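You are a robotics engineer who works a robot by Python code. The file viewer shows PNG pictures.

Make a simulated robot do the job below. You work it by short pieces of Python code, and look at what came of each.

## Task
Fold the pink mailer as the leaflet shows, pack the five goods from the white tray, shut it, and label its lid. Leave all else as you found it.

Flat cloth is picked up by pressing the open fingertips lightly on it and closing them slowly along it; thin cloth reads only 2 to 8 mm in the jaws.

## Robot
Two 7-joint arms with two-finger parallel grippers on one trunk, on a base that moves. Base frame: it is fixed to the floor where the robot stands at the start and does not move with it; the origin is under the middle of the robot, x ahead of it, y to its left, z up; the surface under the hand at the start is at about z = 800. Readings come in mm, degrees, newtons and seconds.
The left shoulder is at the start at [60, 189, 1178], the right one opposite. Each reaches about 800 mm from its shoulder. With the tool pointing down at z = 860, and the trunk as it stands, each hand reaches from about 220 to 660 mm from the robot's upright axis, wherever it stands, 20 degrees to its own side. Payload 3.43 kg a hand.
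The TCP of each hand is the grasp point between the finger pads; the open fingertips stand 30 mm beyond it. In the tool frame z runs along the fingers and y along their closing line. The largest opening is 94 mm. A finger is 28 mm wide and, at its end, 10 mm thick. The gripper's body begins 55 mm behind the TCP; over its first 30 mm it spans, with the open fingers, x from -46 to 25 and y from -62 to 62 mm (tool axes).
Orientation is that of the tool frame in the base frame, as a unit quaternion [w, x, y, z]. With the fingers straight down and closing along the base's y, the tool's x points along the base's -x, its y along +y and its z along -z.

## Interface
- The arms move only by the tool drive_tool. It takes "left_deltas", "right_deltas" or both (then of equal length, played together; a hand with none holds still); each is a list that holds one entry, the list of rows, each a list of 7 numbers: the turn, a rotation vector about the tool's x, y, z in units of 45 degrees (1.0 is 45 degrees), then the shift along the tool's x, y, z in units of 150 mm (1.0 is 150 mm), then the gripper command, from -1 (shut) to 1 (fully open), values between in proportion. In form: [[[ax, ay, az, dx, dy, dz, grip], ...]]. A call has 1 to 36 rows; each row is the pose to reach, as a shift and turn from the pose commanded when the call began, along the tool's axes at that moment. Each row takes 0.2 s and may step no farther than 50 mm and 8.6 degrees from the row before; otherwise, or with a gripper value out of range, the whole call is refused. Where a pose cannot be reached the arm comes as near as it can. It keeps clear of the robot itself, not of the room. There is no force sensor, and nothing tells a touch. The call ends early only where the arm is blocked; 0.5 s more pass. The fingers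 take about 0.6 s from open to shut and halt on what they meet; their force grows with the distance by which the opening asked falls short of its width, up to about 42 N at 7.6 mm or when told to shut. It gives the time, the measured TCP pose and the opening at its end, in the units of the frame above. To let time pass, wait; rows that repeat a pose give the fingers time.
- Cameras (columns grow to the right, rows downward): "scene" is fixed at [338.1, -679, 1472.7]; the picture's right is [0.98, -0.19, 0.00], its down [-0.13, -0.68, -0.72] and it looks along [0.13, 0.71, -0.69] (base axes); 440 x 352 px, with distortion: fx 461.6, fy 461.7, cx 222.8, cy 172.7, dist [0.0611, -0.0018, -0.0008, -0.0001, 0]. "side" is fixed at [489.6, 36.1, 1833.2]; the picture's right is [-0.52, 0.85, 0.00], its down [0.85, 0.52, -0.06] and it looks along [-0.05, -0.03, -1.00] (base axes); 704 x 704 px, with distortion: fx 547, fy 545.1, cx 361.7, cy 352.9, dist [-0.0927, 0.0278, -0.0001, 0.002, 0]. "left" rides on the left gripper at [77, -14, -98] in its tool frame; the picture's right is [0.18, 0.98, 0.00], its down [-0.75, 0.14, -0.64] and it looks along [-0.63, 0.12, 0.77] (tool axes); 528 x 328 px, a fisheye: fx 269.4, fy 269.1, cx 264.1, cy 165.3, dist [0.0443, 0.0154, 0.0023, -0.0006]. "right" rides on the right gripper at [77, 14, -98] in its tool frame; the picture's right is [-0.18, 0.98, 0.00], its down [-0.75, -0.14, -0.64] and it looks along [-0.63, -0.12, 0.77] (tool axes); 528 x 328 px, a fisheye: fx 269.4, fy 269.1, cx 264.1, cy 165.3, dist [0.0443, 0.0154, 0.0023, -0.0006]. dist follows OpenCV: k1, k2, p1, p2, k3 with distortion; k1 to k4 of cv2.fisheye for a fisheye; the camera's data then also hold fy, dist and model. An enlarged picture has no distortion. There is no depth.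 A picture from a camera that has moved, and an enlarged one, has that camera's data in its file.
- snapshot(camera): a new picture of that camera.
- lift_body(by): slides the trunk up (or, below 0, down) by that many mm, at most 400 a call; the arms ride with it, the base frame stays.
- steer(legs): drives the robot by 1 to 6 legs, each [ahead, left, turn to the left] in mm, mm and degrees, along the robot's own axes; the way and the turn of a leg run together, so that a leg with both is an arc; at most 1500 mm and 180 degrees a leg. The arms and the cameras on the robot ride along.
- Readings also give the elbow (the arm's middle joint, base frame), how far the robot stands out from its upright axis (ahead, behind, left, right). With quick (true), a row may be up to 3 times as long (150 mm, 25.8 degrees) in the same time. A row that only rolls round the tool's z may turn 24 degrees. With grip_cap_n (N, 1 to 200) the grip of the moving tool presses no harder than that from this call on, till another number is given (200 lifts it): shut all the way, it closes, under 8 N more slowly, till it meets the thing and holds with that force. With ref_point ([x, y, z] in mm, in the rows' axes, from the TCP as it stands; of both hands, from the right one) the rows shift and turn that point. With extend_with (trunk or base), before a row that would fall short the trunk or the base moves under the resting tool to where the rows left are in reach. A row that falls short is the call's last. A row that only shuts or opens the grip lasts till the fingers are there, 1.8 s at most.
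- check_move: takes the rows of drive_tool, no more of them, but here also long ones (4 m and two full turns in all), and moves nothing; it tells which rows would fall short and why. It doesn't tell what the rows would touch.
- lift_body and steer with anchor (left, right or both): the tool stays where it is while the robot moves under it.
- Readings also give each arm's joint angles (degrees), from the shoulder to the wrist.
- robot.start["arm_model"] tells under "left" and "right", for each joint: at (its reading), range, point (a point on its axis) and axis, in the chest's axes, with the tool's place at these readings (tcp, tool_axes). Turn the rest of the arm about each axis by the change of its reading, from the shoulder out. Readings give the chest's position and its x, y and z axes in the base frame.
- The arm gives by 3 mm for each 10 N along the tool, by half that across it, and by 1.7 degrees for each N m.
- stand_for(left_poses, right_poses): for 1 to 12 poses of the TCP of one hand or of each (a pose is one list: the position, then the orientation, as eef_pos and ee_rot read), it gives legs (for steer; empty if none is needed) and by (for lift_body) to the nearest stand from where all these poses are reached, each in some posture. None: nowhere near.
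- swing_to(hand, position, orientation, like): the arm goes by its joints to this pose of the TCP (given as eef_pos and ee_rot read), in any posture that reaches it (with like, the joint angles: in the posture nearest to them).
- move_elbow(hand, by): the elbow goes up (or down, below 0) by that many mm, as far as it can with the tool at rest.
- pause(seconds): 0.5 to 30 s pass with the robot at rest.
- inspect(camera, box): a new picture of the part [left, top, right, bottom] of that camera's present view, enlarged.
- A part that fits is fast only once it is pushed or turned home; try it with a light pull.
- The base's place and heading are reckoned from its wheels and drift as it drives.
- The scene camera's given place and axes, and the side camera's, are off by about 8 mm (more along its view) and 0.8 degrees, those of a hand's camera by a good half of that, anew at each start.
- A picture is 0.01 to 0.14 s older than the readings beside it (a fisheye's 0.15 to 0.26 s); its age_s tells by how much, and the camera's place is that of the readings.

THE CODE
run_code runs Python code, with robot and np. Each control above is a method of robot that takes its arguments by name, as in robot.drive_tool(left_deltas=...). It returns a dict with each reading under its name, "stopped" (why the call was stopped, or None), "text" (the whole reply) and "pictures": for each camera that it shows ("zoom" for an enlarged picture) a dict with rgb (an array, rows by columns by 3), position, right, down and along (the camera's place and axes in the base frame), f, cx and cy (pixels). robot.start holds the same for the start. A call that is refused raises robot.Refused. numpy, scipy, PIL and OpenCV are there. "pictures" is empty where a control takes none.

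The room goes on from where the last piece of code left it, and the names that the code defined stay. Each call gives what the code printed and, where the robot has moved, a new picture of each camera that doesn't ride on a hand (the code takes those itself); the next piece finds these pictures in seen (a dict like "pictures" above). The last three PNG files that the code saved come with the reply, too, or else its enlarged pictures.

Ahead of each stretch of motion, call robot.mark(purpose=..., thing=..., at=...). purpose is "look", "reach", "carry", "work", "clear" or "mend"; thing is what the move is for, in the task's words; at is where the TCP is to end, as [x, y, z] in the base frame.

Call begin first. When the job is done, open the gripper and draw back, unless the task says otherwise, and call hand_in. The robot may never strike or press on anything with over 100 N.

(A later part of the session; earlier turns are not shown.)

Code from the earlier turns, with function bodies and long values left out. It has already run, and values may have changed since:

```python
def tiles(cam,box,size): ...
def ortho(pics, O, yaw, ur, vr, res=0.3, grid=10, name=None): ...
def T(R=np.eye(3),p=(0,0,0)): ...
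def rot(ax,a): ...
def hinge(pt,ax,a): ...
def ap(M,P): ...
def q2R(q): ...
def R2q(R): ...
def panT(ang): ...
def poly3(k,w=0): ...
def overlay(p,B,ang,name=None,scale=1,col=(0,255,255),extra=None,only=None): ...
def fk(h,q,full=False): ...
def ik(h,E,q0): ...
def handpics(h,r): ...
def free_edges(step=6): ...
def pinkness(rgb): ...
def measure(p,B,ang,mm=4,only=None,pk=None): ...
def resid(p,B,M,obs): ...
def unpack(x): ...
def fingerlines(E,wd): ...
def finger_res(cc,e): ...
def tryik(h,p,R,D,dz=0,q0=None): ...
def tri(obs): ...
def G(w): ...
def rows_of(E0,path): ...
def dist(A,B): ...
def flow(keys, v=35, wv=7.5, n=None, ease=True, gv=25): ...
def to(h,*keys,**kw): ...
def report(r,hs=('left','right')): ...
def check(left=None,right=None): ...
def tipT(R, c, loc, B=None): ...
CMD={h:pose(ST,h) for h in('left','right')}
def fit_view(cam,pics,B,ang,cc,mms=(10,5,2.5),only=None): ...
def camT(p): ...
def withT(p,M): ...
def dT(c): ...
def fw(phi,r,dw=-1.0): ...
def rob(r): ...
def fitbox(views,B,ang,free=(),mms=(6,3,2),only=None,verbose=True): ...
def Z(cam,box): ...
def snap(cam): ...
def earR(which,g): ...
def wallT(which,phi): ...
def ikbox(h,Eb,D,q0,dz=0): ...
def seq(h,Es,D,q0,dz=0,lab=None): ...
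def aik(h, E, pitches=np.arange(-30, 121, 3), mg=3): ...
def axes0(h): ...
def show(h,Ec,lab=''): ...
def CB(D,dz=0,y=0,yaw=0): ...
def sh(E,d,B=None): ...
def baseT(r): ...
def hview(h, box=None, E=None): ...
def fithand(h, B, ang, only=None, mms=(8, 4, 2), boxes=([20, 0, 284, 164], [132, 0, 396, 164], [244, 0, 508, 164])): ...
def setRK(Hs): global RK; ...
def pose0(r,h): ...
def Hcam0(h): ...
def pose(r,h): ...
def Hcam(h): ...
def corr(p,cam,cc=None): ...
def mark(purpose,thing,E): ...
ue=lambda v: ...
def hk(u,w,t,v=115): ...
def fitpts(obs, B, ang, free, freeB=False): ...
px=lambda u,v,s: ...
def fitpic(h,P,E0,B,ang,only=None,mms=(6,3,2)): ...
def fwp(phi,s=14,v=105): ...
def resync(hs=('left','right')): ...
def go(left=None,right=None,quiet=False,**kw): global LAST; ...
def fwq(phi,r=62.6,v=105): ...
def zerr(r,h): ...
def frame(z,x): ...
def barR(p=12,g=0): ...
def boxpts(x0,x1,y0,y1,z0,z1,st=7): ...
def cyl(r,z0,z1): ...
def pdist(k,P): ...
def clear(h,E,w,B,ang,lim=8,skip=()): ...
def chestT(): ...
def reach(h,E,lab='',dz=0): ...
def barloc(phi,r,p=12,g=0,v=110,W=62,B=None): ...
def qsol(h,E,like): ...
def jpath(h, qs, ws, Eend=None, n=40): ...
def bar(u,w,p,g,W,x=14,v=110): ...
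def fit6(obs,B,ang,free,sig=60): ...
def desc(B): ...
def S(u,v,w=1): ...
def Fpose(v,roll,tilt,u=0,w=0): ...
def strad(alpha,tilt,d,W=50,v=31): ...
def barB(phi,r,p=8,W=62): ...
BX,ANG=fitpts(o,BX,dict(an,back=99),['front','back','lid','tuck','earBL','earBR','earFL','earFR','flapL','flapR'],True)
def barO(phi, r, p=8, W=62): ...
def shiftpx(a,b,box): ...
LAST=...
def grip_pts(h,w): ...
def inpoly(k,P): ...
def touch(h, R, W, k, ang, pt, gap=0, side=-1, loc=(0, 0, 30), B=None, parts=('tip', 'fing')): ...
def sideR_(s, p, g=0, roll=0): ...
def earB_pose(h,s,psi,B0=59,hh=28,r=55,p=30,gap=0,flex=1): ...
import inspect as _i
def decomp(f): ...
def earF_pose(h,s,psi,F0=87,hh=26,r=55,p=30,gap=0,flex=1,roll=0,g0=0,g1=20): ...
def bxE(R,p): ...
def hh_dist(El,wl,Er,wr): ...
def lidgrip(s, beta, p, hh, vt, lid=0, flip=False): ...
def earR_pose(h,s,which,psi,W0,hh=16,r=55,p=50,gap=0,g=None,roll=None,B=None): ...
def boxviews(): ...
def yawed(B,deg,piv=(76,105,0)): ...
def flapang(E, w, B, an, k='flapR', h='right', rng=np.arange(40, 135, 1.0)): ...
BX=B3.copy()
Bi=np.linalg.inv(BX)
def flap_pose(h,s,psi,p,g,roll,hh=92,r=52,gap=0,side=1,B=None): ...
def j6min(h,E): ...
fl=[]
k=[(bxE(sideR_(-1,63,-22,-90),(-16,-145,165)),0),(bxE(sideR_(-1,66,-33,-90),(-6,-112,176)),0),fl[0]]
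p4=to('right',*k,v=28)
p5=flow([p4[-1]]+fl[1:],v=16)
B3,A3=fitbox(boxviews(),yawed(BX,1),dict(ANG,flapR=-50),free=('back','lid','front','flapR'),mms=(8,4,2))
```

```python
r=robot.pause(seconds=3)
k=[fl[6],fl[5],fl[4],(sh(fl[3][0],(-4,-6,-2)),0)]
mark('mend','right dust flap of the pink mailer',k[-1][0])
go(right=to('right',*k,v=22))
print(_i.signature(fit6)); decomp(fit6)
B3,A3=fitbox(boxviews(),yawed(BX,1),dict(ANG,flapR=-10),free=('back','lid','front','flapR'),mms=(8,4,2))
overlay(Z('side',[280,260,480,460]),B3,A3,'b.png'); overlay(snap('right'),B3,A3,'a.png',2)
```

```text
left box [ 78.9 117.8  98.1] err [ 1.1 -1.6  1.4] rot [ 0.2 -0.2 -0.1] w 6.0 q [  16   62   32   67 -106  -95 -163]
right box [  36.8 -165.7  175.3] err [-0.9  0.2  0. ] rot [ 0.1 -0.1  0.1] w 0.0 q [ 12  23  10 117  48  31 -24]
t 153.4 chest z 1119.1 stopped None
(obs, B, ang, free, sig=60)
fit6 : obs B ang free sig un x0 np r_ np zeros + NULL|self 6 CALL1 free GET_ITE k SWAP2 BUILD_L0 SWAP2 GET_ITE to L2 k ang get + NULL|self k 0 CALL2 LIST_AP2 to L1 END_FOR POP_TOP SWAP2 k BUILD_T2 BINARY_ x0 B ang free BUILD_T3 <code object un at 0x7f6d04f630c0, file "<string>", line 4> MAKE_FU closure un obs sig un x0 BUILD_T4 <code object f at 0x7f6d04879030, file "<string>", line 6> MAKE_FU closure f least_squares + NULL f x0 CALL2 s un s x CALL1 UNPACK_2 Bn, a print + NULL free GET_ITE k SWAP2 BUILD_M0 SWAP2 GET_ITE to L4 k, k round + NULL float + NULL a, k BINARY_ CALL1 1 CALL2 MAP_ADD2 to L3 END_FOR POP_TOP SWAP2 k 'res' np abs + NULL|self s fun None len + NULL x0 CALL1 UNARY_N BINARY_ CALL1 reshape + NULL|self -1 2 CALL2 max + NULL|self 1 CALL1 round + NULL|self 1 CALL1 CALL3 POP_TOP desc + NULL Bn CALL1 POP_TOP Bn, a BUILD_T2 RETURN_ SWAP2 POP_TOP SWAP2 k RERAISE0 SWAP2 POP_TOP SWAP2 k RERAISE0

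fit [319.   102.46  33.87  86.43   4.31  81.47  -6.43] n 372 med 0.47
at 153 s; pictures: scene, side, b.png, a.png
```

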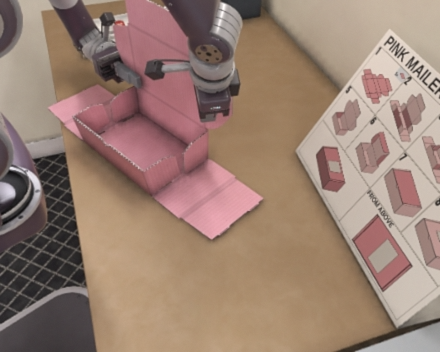

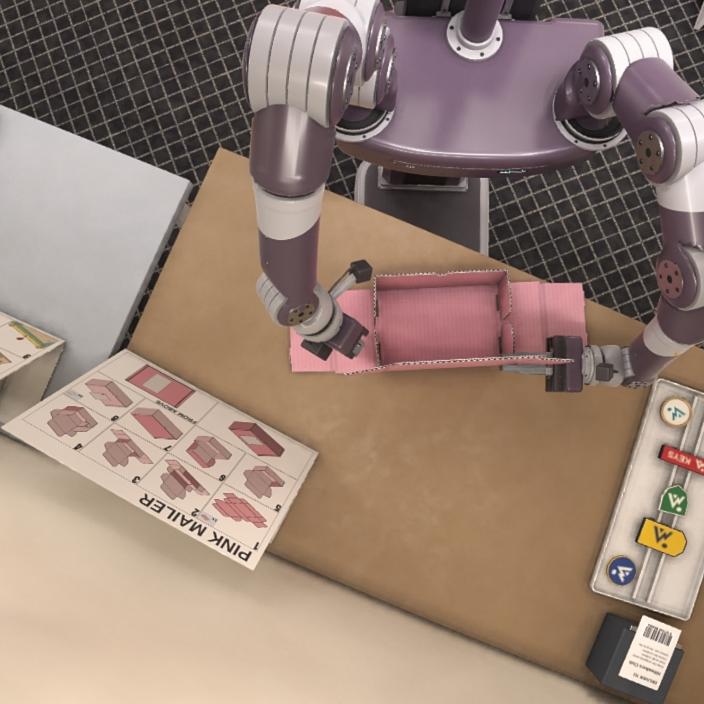

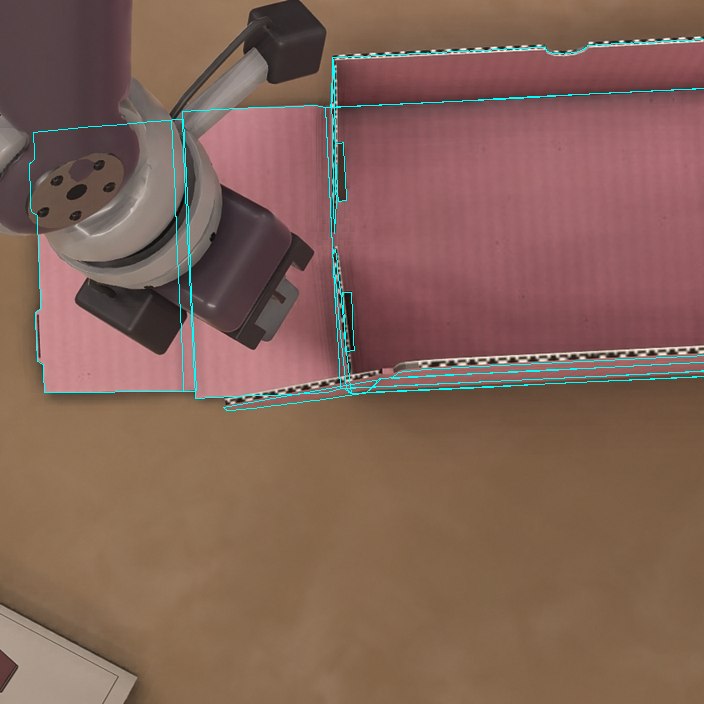

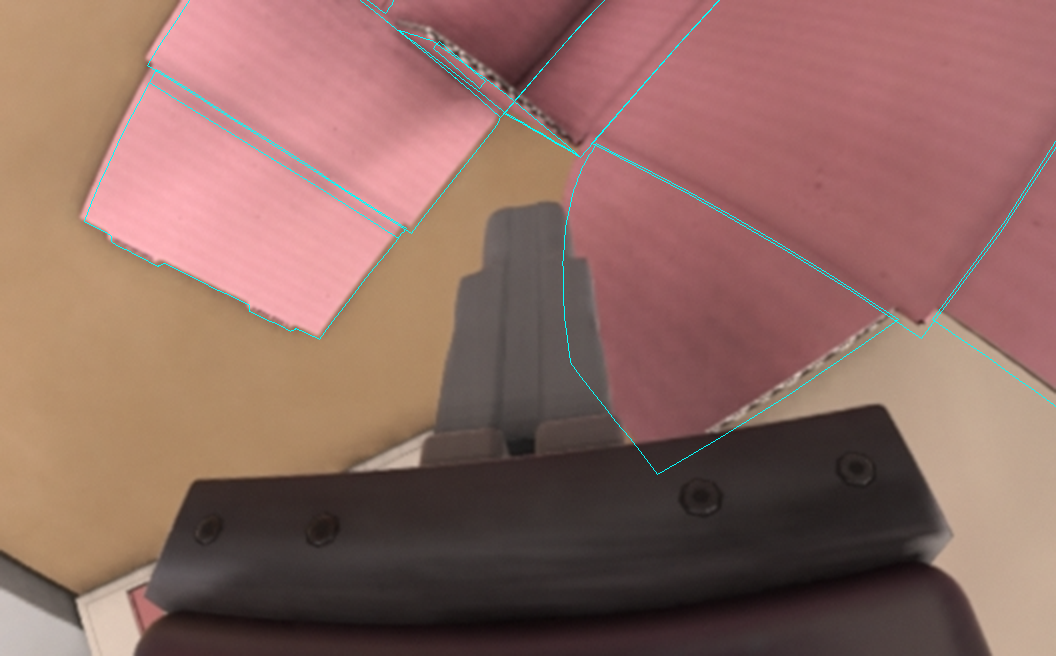

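```python
BX=B3.copy(); Bi=np.linalg.inv(BX); ANG.update(A3); ANG['flapR']=-8
for roll in (-90,-105,-120):
    R=sideR_(-1,62,-5,roll)
    Ea=touch('right',R,0,'front',ANG,(-76.2-58,-88),gap=9)
    Eb=touch('right',R,0,'front',dict(ANG,front=93),(-76.2-58,-88),gap=0)
    print(roll,(Bi@Ea[0])[:3,3].round(),(Bi@Eb[0])[:3,3].round())
    k=[(bxE(sideR_(-1,64,-22,(roll-90)/2),(-45,-140,150)),0),(sh(Ea[0],(2,-6,38)),0),Ea]
    p6=to('right',*k,v=35); p7=flow([p6[-1],Eb],v=8)
    print([clear('right',E,w,BX,ANG,lim=8) for E,w in p6])
    check(right=p6+p7)
```

```text
-90 [-113. -102.   80.] [ -90. -102.   85.]
['', '', '', '', '', '', '']
11 rows: every row is in reach
-105 [-113. -102.   80.] [ -91. -102.   85.]
['', '', '', '', '', '', '', 'fing-/front 8']
12 rows: every row is in reach
-120 [-115. -102.   80.] [ -92. -102.   85.]
['', '', '', '', '', '', '', '', '', 'fing-/front 7']
14 rows: every row is in reach
at 153 s; pictures: scene, side
```

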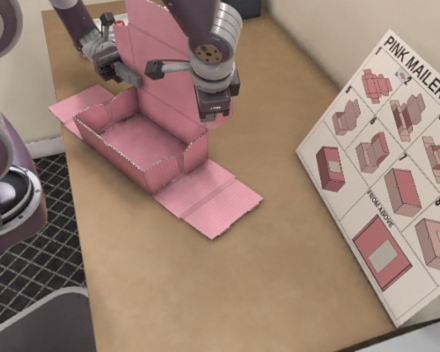

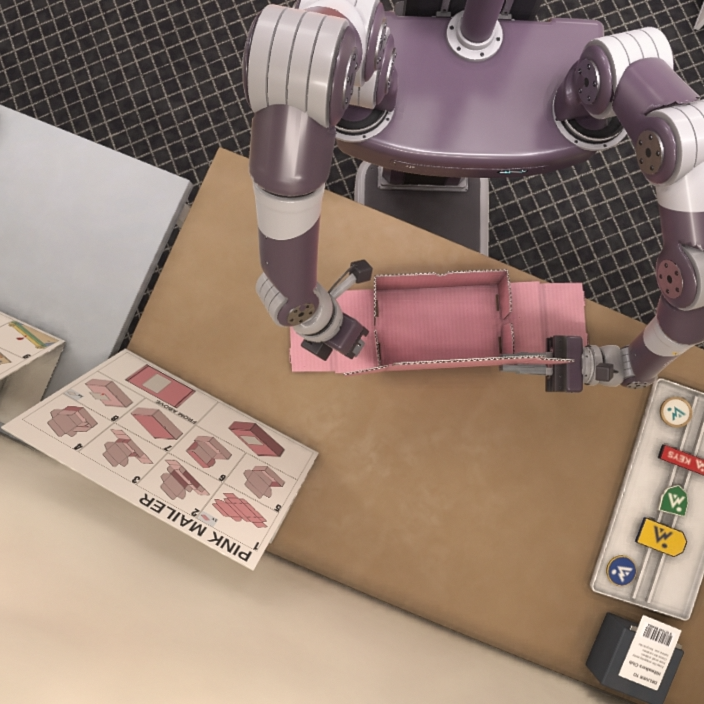

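```python
R=sideR_(-1,62,-5,-90)
Ea=touch('right',R,0,'front',ANG,(-76.2-58,-88),gap=9); Eb=touch('right',R,0,'front',dict(ANG,front=94),(-76.2-58,-88),gap=0)
k=[(bxE(sideR_(-1,64,-22,-90),(-45,-140,150)),0),(sh(Ea[0],(2,-6,38)),0),Ea]
p6=to('right',*k,v=35); p7=flow([p6[-1],Eb],v=7)
EL1=sh(CMD['left'],(-5,0,-1.2))
pl=to('left',(sh(CMD['left'],(0,0,-1.2)),0),(EL1,0),n=6)
mark('work','front wall of the pink mailer',Eb[0])
go(left=pl,right=p6+p7)
B3,A3=fitbox(boxviews(),BX,dict(ANG,front=91,back=90,lid=1),free=('back','lid','front','flapR'),mms=(6,3,2))
overlay(Z('side',[340,220,560,440]),B3,A3,'b.png'); overlay(snap('right'),B3,A3,'a.png',2)
```

```text
left box [ 74.8 118.1  98.5] err [ 1.8 -1.4  3. ] rot [ 0.2 -0.3 -0.1] w 6.0 q [  16   62   32   68 -106  -95 -164]
right box [ -88.9 -102.1   85.9] err [-0.  -0.   0.4] rot [-0.1  0.1 -0.3] w 0.0 q [  8  18  37 122  77  29 -83]
t 156.3 chest z 1122.3 stopped None
fit [321.04 102.37  34.53  87.08   5.04  91.42  -3.73] n 414 med 0.76
at 156 s; pictures: scene, side, b.png, a.png
```

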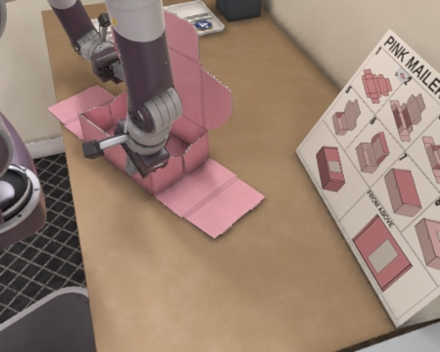

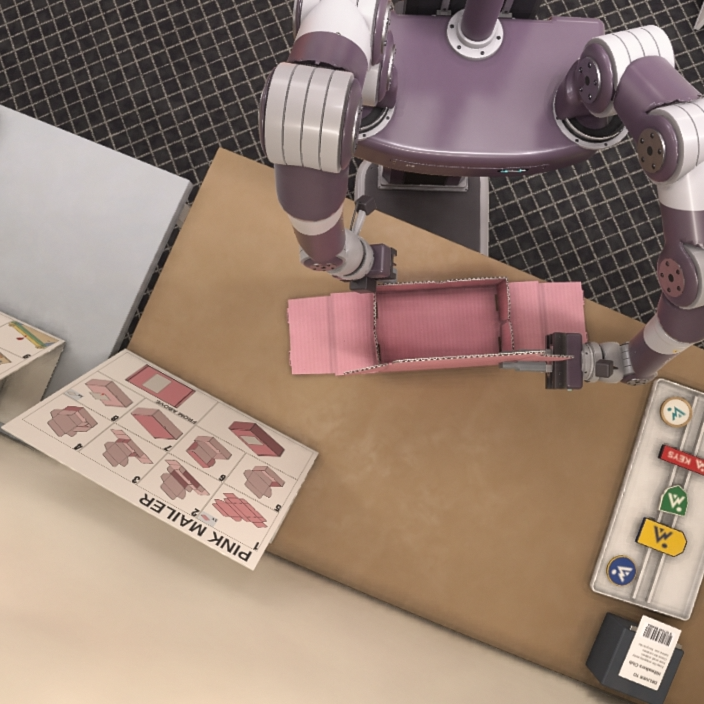

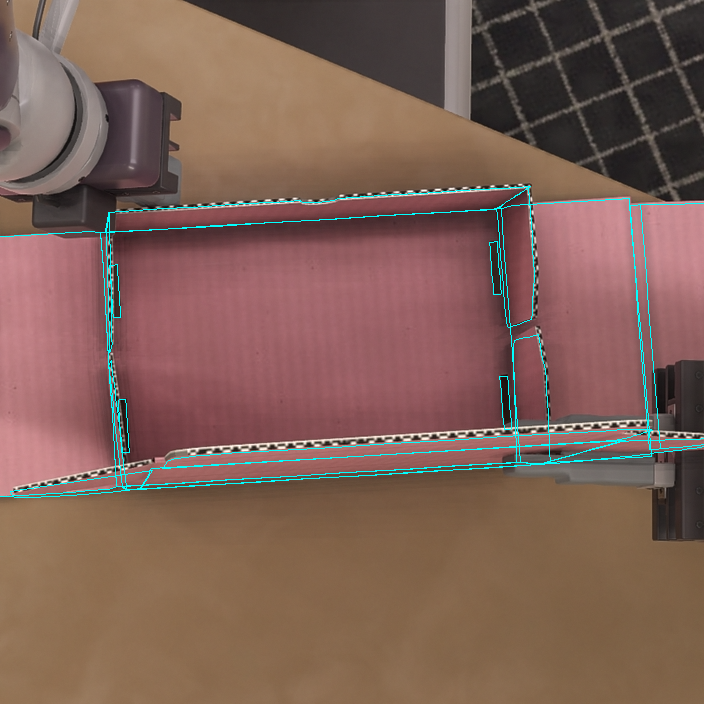

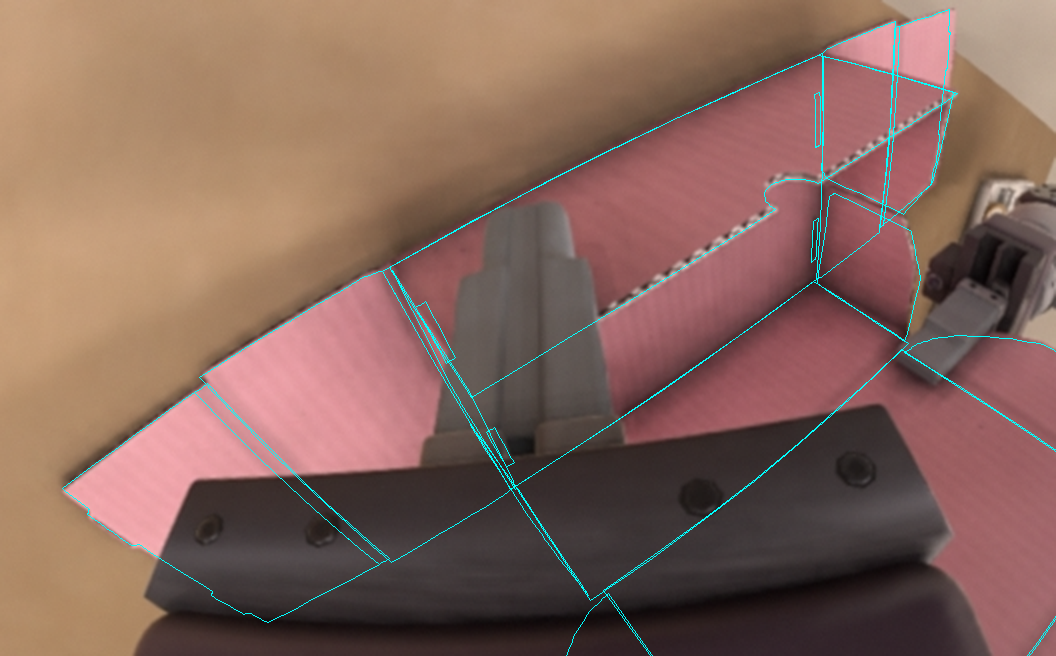

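```python
BX=B3.copy(); Bi=np.linalg.inv(BX); ANG.update(A3); ANG.update(front=87,back=89.5,lid=1.5,flapR=-7)
L1,LS,L3,TB=76.96,6.63,74.7,1.3
def chain2(th,ph,f1=0.5):
    d=lambda a:np.array([-np.cos(np.radians(a)),np.sin(np.radians(a))]); n=lambda a:np.array([-np.sin(np.radians(a)),-np.cos(np.radians(a))])
    P1=L1*d(th); P2=P1+LS*d(th+f1*ph); P3=P2+L3*d(th+ph)
    return P1,P2,P3,d,n
def segd(P,A,B_):
    t=np.clip(((P-A)@(B_-A))/((B_-A)@(B_-A)),0,1); return np.linalg.norm(P-(A+t[:,None]*(B_-A)),axis=1)
def fing2(c,p,W,sg):
    z=np.array([np.cos(np.radians(p)),-np.sin(np.radians(p))]); e=np.array([np.sin(np.radians(p)),np.cos(np.radians(p))])
    pts=[(30,W/2+k) for k in np.linspace(0,10,6)]+[(zz,W/2+k) for zz in np.arange(0,30,2) for k in (0,10)]+[(zz,W/2+k) for zz in np.arange(-46,0.1,2) for k in (-1.7,15)]
    return np.array([c+a*z+sg*b*e for a,b in pts])
def roll2(th,ph,p,b,W=None,gap=0,lgap=1.0,Wmax=62):
    # 2-D pose (y inward from the side crease, w up) with the upper finger on the inner wall at b
    P1,P2,P3,d,n=chain2(th,ph); al=th+ph
    z=np.array([np.cos(np.radians(p)),-np.sin(np.radians(p))]); e=np.array([np.sin(np.radians(p)),np.cos(np.radians(p))])
    if al<p:  # edge rests on the finger's back
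        q=P3+TB*n(al)-gap*e; tipb=q+(L3-b)*z; tipi=tipb-10*e
    else:
        q=P2+b*d(al)+(TB+gap)*n(al)
        tipi=q-10*e if e@n(al)<0 else q
    if W is None:
        W=Wmax
        for W_ in np.arange(Wmax,0,-0.25):
            F=fing2(tipi-30*z-W_/2*e,p,W_,-1)
            if min(segd(F,np.zeros(2),P1).min(),segd(F,P1,P2).min())<TB+lgap: break
            W=W_
    return tipi-30*z-W/2*e,W
def E2d(s,c,p,B,u=0):
    return B@T(sideR_(s,min(p,89.99),0,90*s),(u,s*(120.2-c[0]),c[1]))
def sang(s,th,ph,base=None):
    k='L' if s>0 else 'R'; an=dict(ANG if base is None else base); an.update({'side'+k:th,'spine'+k:ph/2,'inner'+k:ph/2}); return an
PL=[(0,0,60,52,0),(15,0,60,51,0),(30,0,60,50,0),(45,0,60,49,0),(60,0,60,48,0),(75,0,60,47,0),(90,0,60,46,4),(91,20,60,46,20),(91,40,60,47,40),(91,60,60,48,56),(91,80,60,50,None),(91,100,60,52,None),(90.5,120,60,54,None),(90,135,67.5,55,None),(90,150,75,56,None),(90,162,81,56,None),(90,172,86,56,None),(90,180,90,56,None)]
from PIL import Image,ImageDraw
im=Image.new('RGB',(1200,800),'white'); D=ImageDraw.Draw(im)
f=lambda P:(700+3.5*P[0],720-3.5*P[1])
D.line([f((-200,-1)),f((140,-1))],fill='brown')
for i,(th,ph,p,b,W) in enumerate(PL):
    c,W=roll2(th,ph,p,b,W,Wmax=70); E=E2d(-1,c,p,BX,u=3)
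    P1,P2,P3,_,_=chain2(th,ph); col=tuple(int(x) for x in np.random.RandomState(i).randint(0,200,3))
    D.line([f((0,0)),f(P1),f(P2),f(P3)],fill=col,width=3)
    for sg in (1,-1):
        for q in fing2(c,p,W,sg): x,y=f(q); D.ellipse([x-1,y-1,x+1,y+1],fill=col)
    print(th,ph,p,c.round(1),W,j6min('right',E),clear('right',E,W,BX,sang(-1,th,ph),lim=4))
im.save('a.png')
```

```text
0 0 60 [-170.6    0. ] 0 47 tip+/table -25, tip+/innerR 0, fing+/table 0, tip-/table -30, fing-/table -6
15 0 60 [-165.    40.2] 0 47 tip+/innerR 1
30 0 60 [-149.    77.6] 0 49 tip+/innerR 0, fing+/innerR 4
45 0 60 [-123.7  109.7] 0 48 tip+/innerR 0, fing+/innerR 3
60 0 60 [-90.6 134.3] 0 49 tip+/innerR 0, fing+/innerR 2
75 0 60 [-58.7 146.8] 0 48 tip+/innerR 0, fing+/innerR 4
90 0 60 [-26.7 149.6] 4 44 tip+/innerR 0
91 20 60 [-14.4 142.8] 20 44 tip+/innerR 0
91 40 60 [ -7.4 130.4] 40 41 tip+/innerR 0
91 60 60 [  6.9 119. ] 56 39 tip+/innerR 0, tip-/sideR 3, tip-/spineR 3
91 80 60 [ 11.7 100.8] 65.0 37 tip+/innerR 0, tip-/earFR 1, tip-/earBR 0, tip-/sideR 1
91 100 60 [13.  81.3] 68.75 35 tip+/innerR 0, tip-/earFR 2, tip-/earBR 0, tip-/sideR 1
90.5 120 60 [10.7 63.8] 64.5 35 tip+/innerR 0, tip-/earFR 2, tip-/earBR 1, tip-/sideR 1
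90 135 67.5 [10.3 59.2] 52.25 28 tip+/innerR 0, tip-/earFR 2, tip-/earBR 1, tip-/sideR 1
90 150 75 [ 8.8 54.7] 39.25 21 tip+/innerR 0, tip-/earFR 2, tip-/earBR 1, tip-/sideR 1
90 162 81 [ 6.7 52.6] 27.75 16 tip+/innerR 0, fing+/innerR 3, tip-/earFR 2, tip-/earBR 1, tip-/sideR 1, fing-/earBR 4
90 172 86 [ 4.5 51.4] 18.25 14 tip+/innerR 0, fing+/spineR 3, fing+/innerR 0, tip-/earFR 2, tip-/earBR 1, tip-/sideR 2, fing-/earFR 2, fing-/earBR 1, fing-/sideR 2, fing-/spineR 4
90 180 90 [ 1.9 51. ] 12.0 14 tip+/innerR 0, fing+/spineR 1, fing+/innerR -0, tip-/earFR 4, tip-/earBR 3, tip-/sideR 3, fing-/earFR 2, fing-/earBR 1, fing-/sideR 1, fing-/spineR 2
at 156 s; pictures: a.png
```

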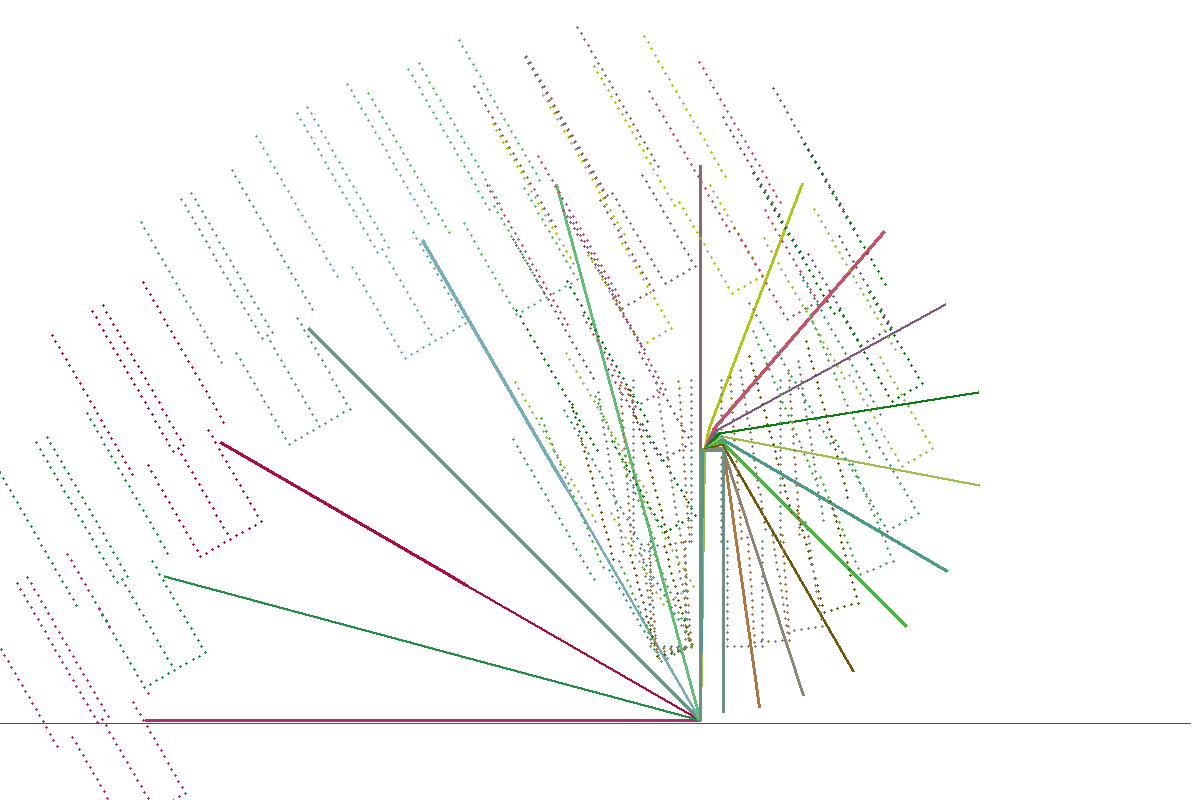

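```python
ELflat=BX@hinge((77,120,0),(0,0,1),6.5)@Bi@CMD['left']
def rolled(B,rho,s=1): return B@hinge((0,s*120.2,-1.2),(1,0,0),-s*rho)
def ELr(rho): return rolled(BX,rho)@Bi@ELflat
RHO=6.5
pl=[(CMD['left'],0)]*4+to('left',(ELflat,0),(ELr(RHO),0),n=9)
c,_=roll2(-2,0,60,52,0); Eh=E2d(-1,c,60,BX,u=3)
# hook pose in the rolled state, hand pitch kept at 60 deg to the table
def hookE(rho,th,b,gap=0,u=3,s=-1,B=None,p=60):
    B=BX if B is None else B
    c,_=roll2(th,0,p+rho,b,0,gap=gap); return E2d(s,c,p+rho,rolled(B,rho,-s),u=u)
Eh=hookE(RHO,-2,52); print((Bi@Eh).round(2), clear('right',Eh,0,rolled(BX,RHO),sang(-1,-2,0),lim=15))
Epre=sh(Eh,(0,-26,2))
k=[(sh(CMD['right'],(-14,-8,2)),0),(bxE(sideR_(-1,61,-3,-90),(-95,-170,95)),0),(bxE(sideR_(-1,60,0,-90),(-40,-280,90)),0),(sh(Epre,(-8,-4,28)),0),(Epre,0)]
p8=to('right',*k,v=34)
for E,w in p8: print((Bi@E)[:3,3].round(),clear('right',E,w,rolled(BX,RHO),ANG,lim=12))
print(len(pl),len(p8),clear('left',ELr(RHO),6,rolled(BX,RHO),ANG,lim=25,skip=('lid','flapL','back','earBL')))
check(left=pl,right=p8)
```

```text
[[  -1.      0.      0.      3.  ]
 [  -0.      0.96    0.29 -288.12]
 [   0.      0.29   -0.96   42.39]
 [   0.      0.      0.      1.  ]] tip+/table 15, tip+/innerR 0, fing+/innerR 5, tip-/table 12, tip-/innerR 10, fing-/innerR 9
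[-107. -110.   88.] tip+/front 11, fing+/front 10, fing+/earFR 11, fing-/front 12, fing-/earFR 12
[-105. -141.   93.] 
[ -94. -174.   95.] 
[ -82. -205.   95.] 
[ -68. -235.   93.] 
[ -52. -263.   92.] 
[ -33. -288.   89.] tip-/innerR 12
[ -11. -312.   79.] 
[  -1. -318.   59.] 
[   3. -314.   44.] 
13 10 wrist/table 18
13 rows: every row is in reach
at 156 s; pictures: scene, side
```

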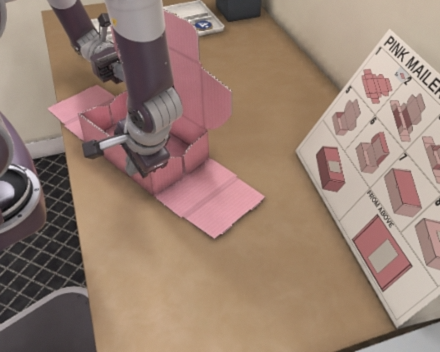

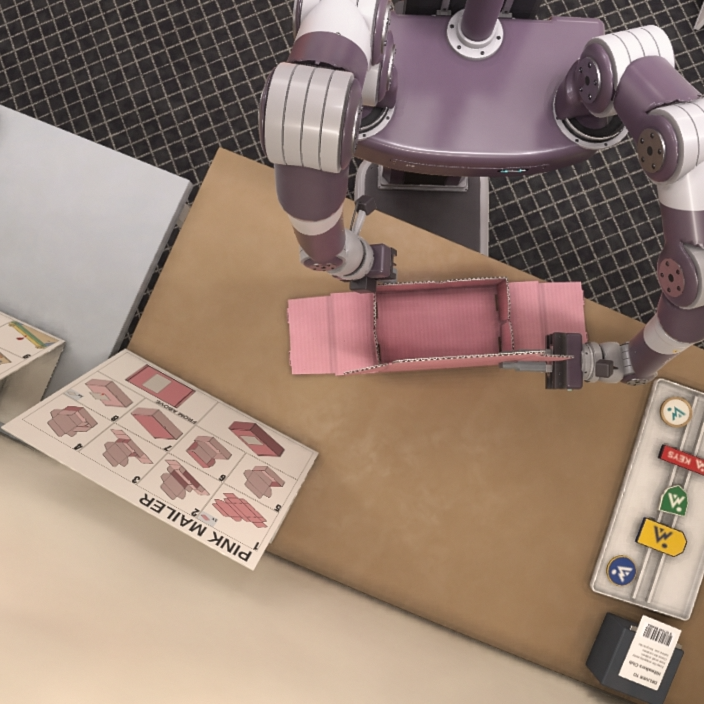

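```python
def hookE(rho,th,b,gap=0,u=3,s=-1,B=None,p=60):
    B=BX if B is None else B
    c,_=roll2(th,0,p-rho,b,0,gap=gap); return E2d(s,c,p-rho,rolled(B,rho,-s),u=u)
Eh=hookE(RHO,-2,52); print((Bi@Eh).round(2), clear('right',Eh,0,rolled(BX,RHO),sang(-1,-2,0),lim=15))
Epre=sh(Eh,(0,-27,2))
k=[(sh(CMD['right'],(-14,-8,2)),0),(bxE(sideR_(-1,61,-3,-90),(-95,-170,97)),0),(bxE(sideR_(-1,60,0,-90),(-40,-285,95)),0),(sh(Epre,(-8,-4,28)),0),(Epre,0)]
p8=to('right',*k,v=30)
for E,w in p8: print((Bi@E)[:3,3].round(),clear('right',E,w,rolled(BX,RHO),ANG,lim=12))
pl=[(CMD['left'],0)]*2+to('left',(ELflat,0),(ELr(RHO),0),n=9)
check(left=pl,right=p8)
mark('reach','right side wall of the pink mailer',Epre)
go(left=pl,right=p8)
Br=rolled(BX,RHO)
overlay(Z('side',[260,220,560,520]),Br,ANG,'b.png'); overlay(snap('right'),Br,ANG,'a.png',2); overlay(Z('scene',[40,60,290,260]),Br,ANG,'c.png',2)
```

```text
[[  -1.      0.      0.      3.  ]
 [  -0.      0.87    0.5  -288.73]
 [   0.      0.5    -0.87   39.65]
 [   0.      0.      0.      1.  ]] tip+/table 15, tip+/innerR 0, fing+/innerR 5, tip-/table 10, tip-/innerR 10, fing-/innerR 10
[-106. -109.   88.] tip+/front 11, tip+/earFR 12, fing+/front 10, fing+/earFR 10, tip-/front 12, tip-/earFR 12, fing-/front 11, fing-/earFR 11
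[-107. -135.   93.] tip+/front 12, tip+/earFR 12
[ -96. -166.   97.] 
[ -87. -194.   97.] 
[ -76. -222.   97.] 
[ -63. -250.   96.] 
[ -48. -274.   95.] 
[ -30. -296.   92.] 
[  -9. -316.   77.] 
[  -0. -319.   54.] 
[   3. -316.   42.] tip-/table 12
11 rows: every row is in reach
left box [ 74.4 128.9  96.8] err [ 1.6 -1.5  1.8] rot [ 0.4 -0.3 -0.2] w 6.0 q [  19   64   34   68 -101  -99 -168]
right box [   3.2 -316.5   42.4] err [ 0.2 -0.8  0.7] rot [ 0.1  0.  -0.2] w 0.0 q [ 34  54  14  84  30  52 -62]
t 158.9 chest z 1122.3 stopped None
at 159 s; pictures: scene, side, b.png, a.png, c.png
```

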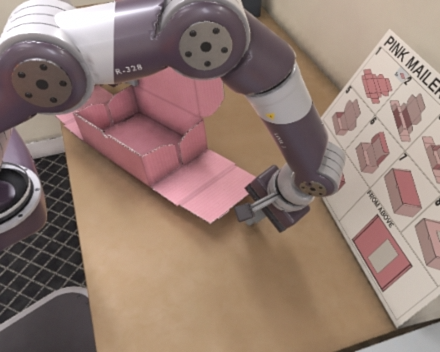

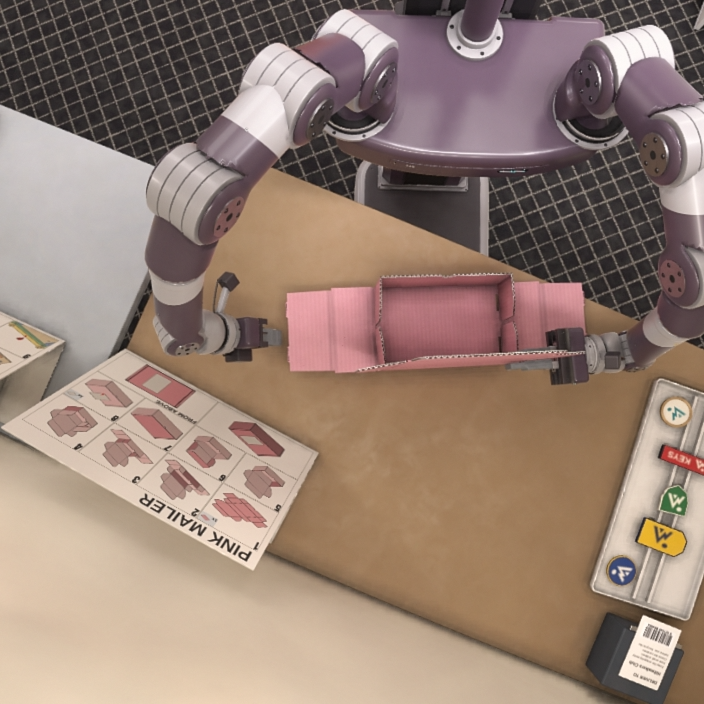

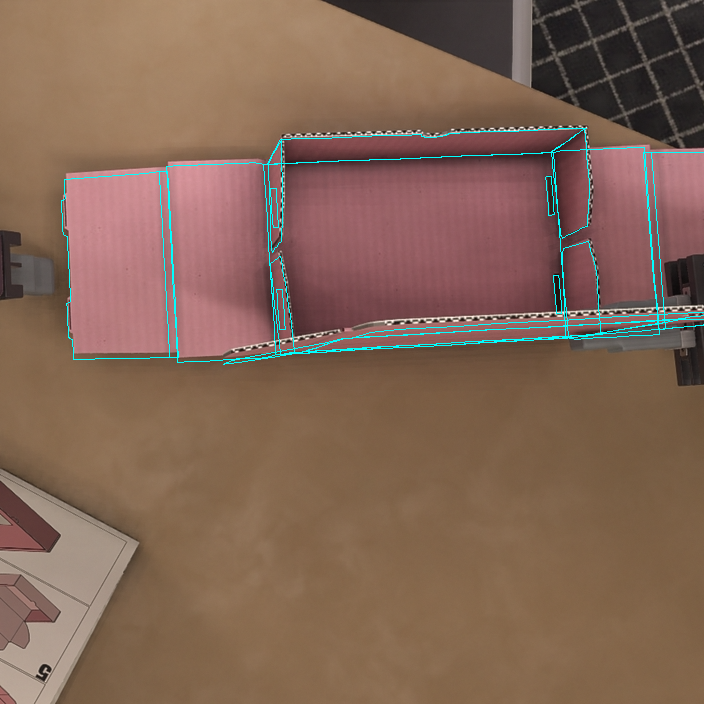

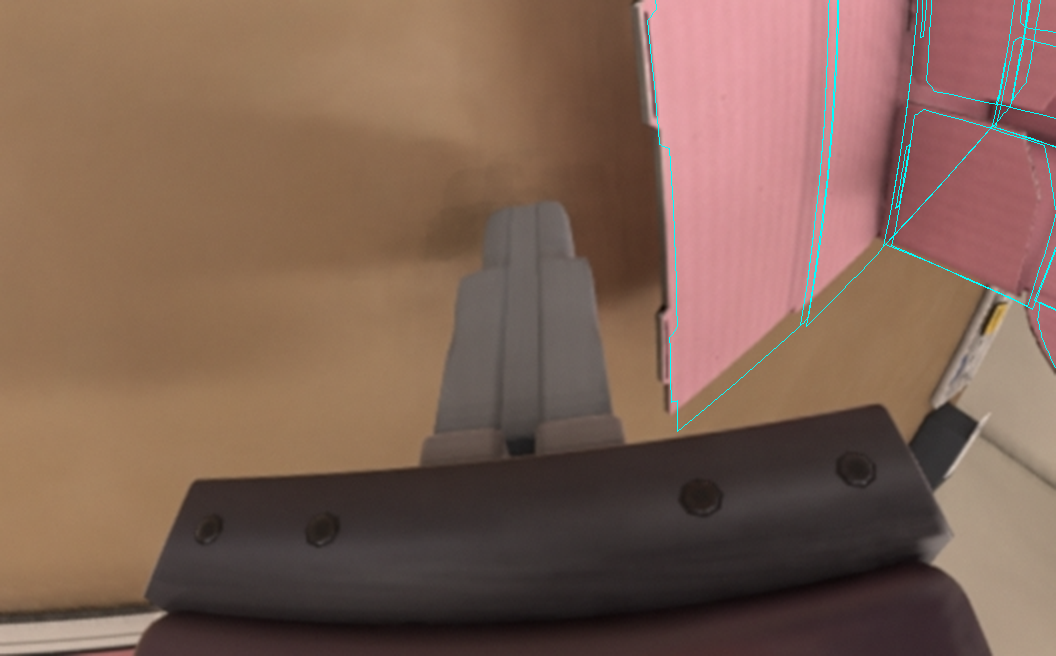

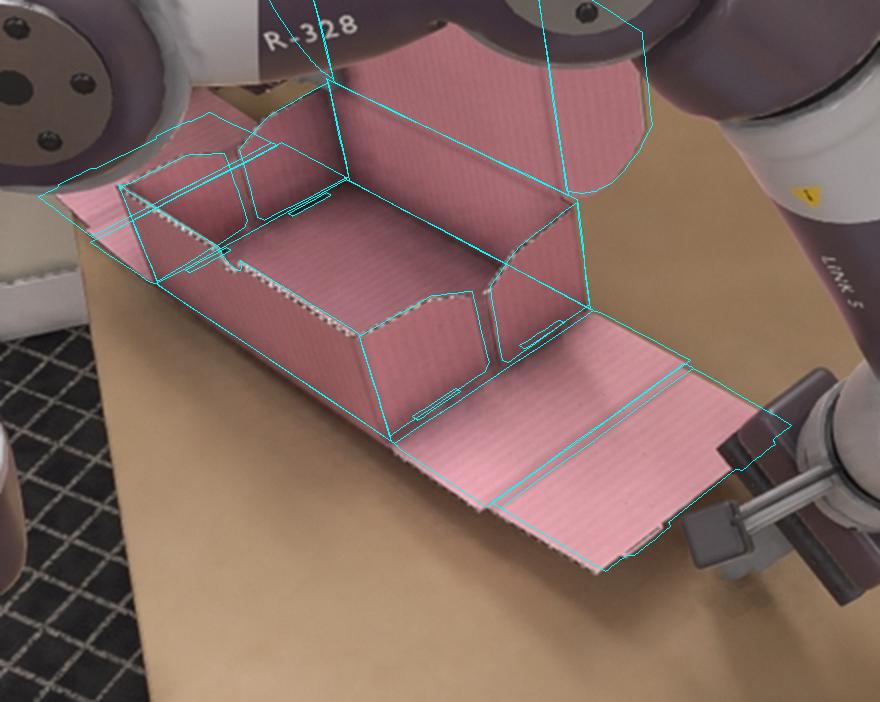

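```python
seq=[(6.5,-2,52),(6.3,1,52),(5.8,4.5,52),(5,8.5,51.5),(4,13,51),(3,17.5,51),(2,22,50.5),(1,27,50),(0.3,32,50),(0,38,49.5),(0,44,49),(0,50,48.5),(0,55,48)]
Eh=hookE(RHO,-2,52,u=1)
pr=to('right',(Eh,0),v=12); n0=len(pr)
pr=pr+[(hookE(r_,t_,b_,u=1),0) for r_,t_,b_ in seq[1:]]
pl=[(CMD['left'],0)]*n0+[(ELr(r_),0) for r_,t_,b_ in seq[1:]]
check(left=pl,right=pr)
mark('work','right side wall of the pink mailer',pr[-1][0])
go(left=pl,right=pr)
A=sang(-1,55,0)
overlay(Z('side',[280,220,520,460]),BX,A,'b.png'); overlay(snap('right'),BX,A,'a.png',2); overlay(Z('scene',[40,60,290,260]),BX,A,'c.png',2)
```

```text
16 rows: every row is in reach
left box [ 73.1 117.9  98.8] err [ 0.3 -1.4  3.3] rot [ 0.3 -0.5 -0. ] w 6.0 q [  17   59   36   72 -101  -92 -168]
right box [   1.  -223.5  128.4] err [-0.  -1.1  1.6] rot [-0.1 -0.1 -0.2] w 0.0 q [ 24  34  16 102  36  49 -57]
t 162.6 chest z 1122.3 stopped None
at 163 s; pictures: scene, side, b.png, a.png, c.png
```

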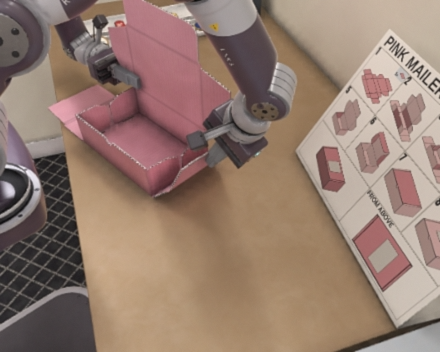

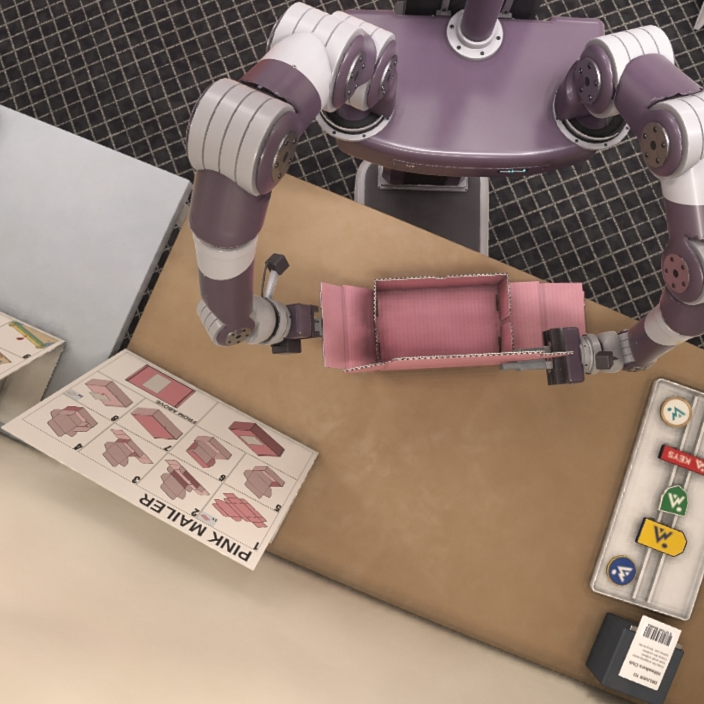

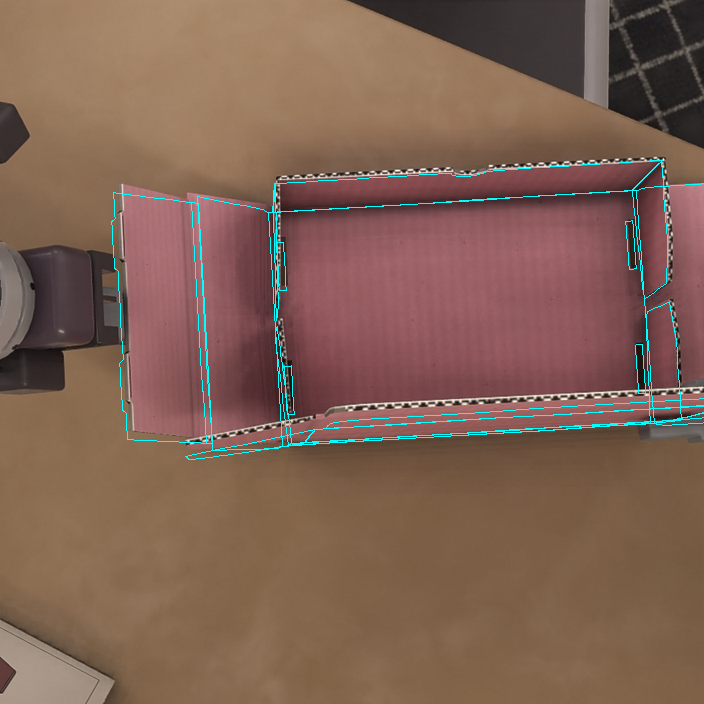

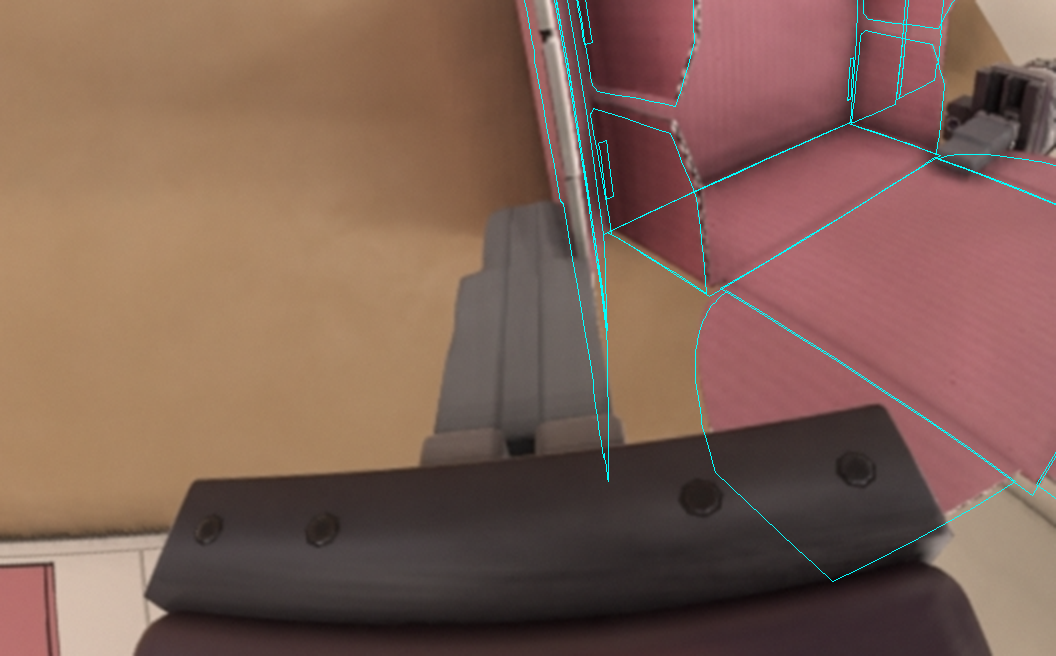

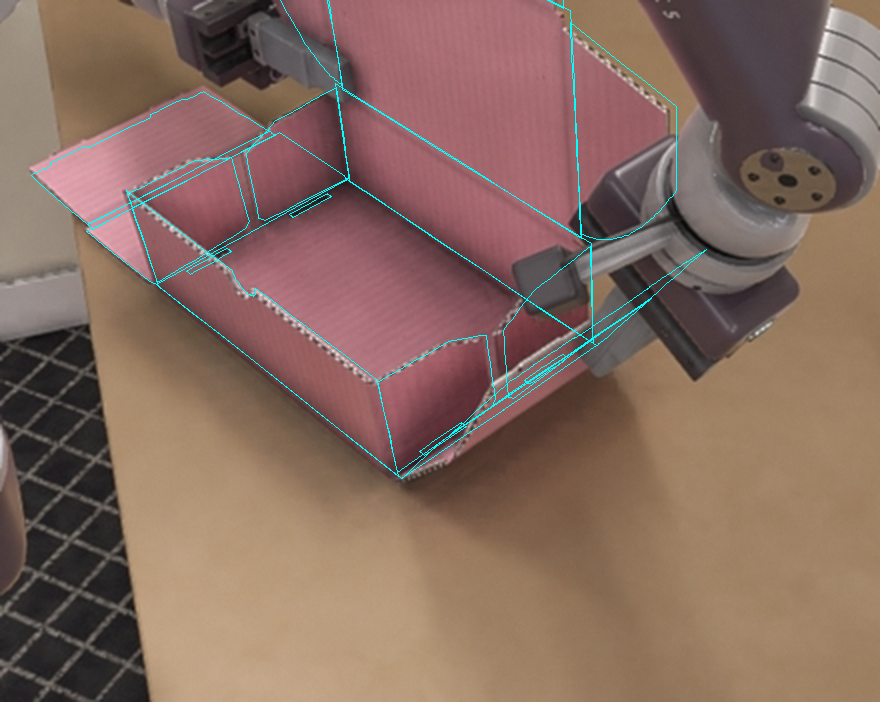

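```python
vv=[Z('side',[310,260,420,370]),Z('side',[400,260,540,400]),Z('side',[460,260,600,400]),Z('scene',[30,40,200,176]),Z('scene',[100,0,270,136]),Z('scene',[100,110,270,246])]
A=dict(ANG,sideR=51,spineR=5,innerR=5,front=86,back=90,lid=2)
B3,A3=fitbox(vv,BX,A,free=('back','lid','front','flapR','sideR','spineR','earBR','earFR'),mms=(5,3,2))
overlay(vv[0],B3,A3,'b.png'); overlay(vv[4],B3,A3,'c.png',2); overlay(snap('right'),B3,A3,'a.png',2)
M=panT(A3); print(ap(M['lid'],(152.84+80,-109,0)),ap(M['lid'],(152.84,-109,0)))
print((np.linalg.inv(B3)@pose(LAST,'left')).round(3))
```

```text
fit [318.26 102.03  33.83  93.45  -3.81  87.44  -7.08  46.6   10.75  89.02  88.  ] n 349 med 0.58
[  72.07 -109.    156.53] [  71.56 -109.     76.53]
[[ -0.02  -1.     0.04  74.16]
 [ -0.01  -0.04  -1.   117.54]
 [  1.    -0.02  -0.01  98.76]
 [  0.     0.     0.     1.  ]]
at 163 s; pictures: b.png, c.png, a.png
```

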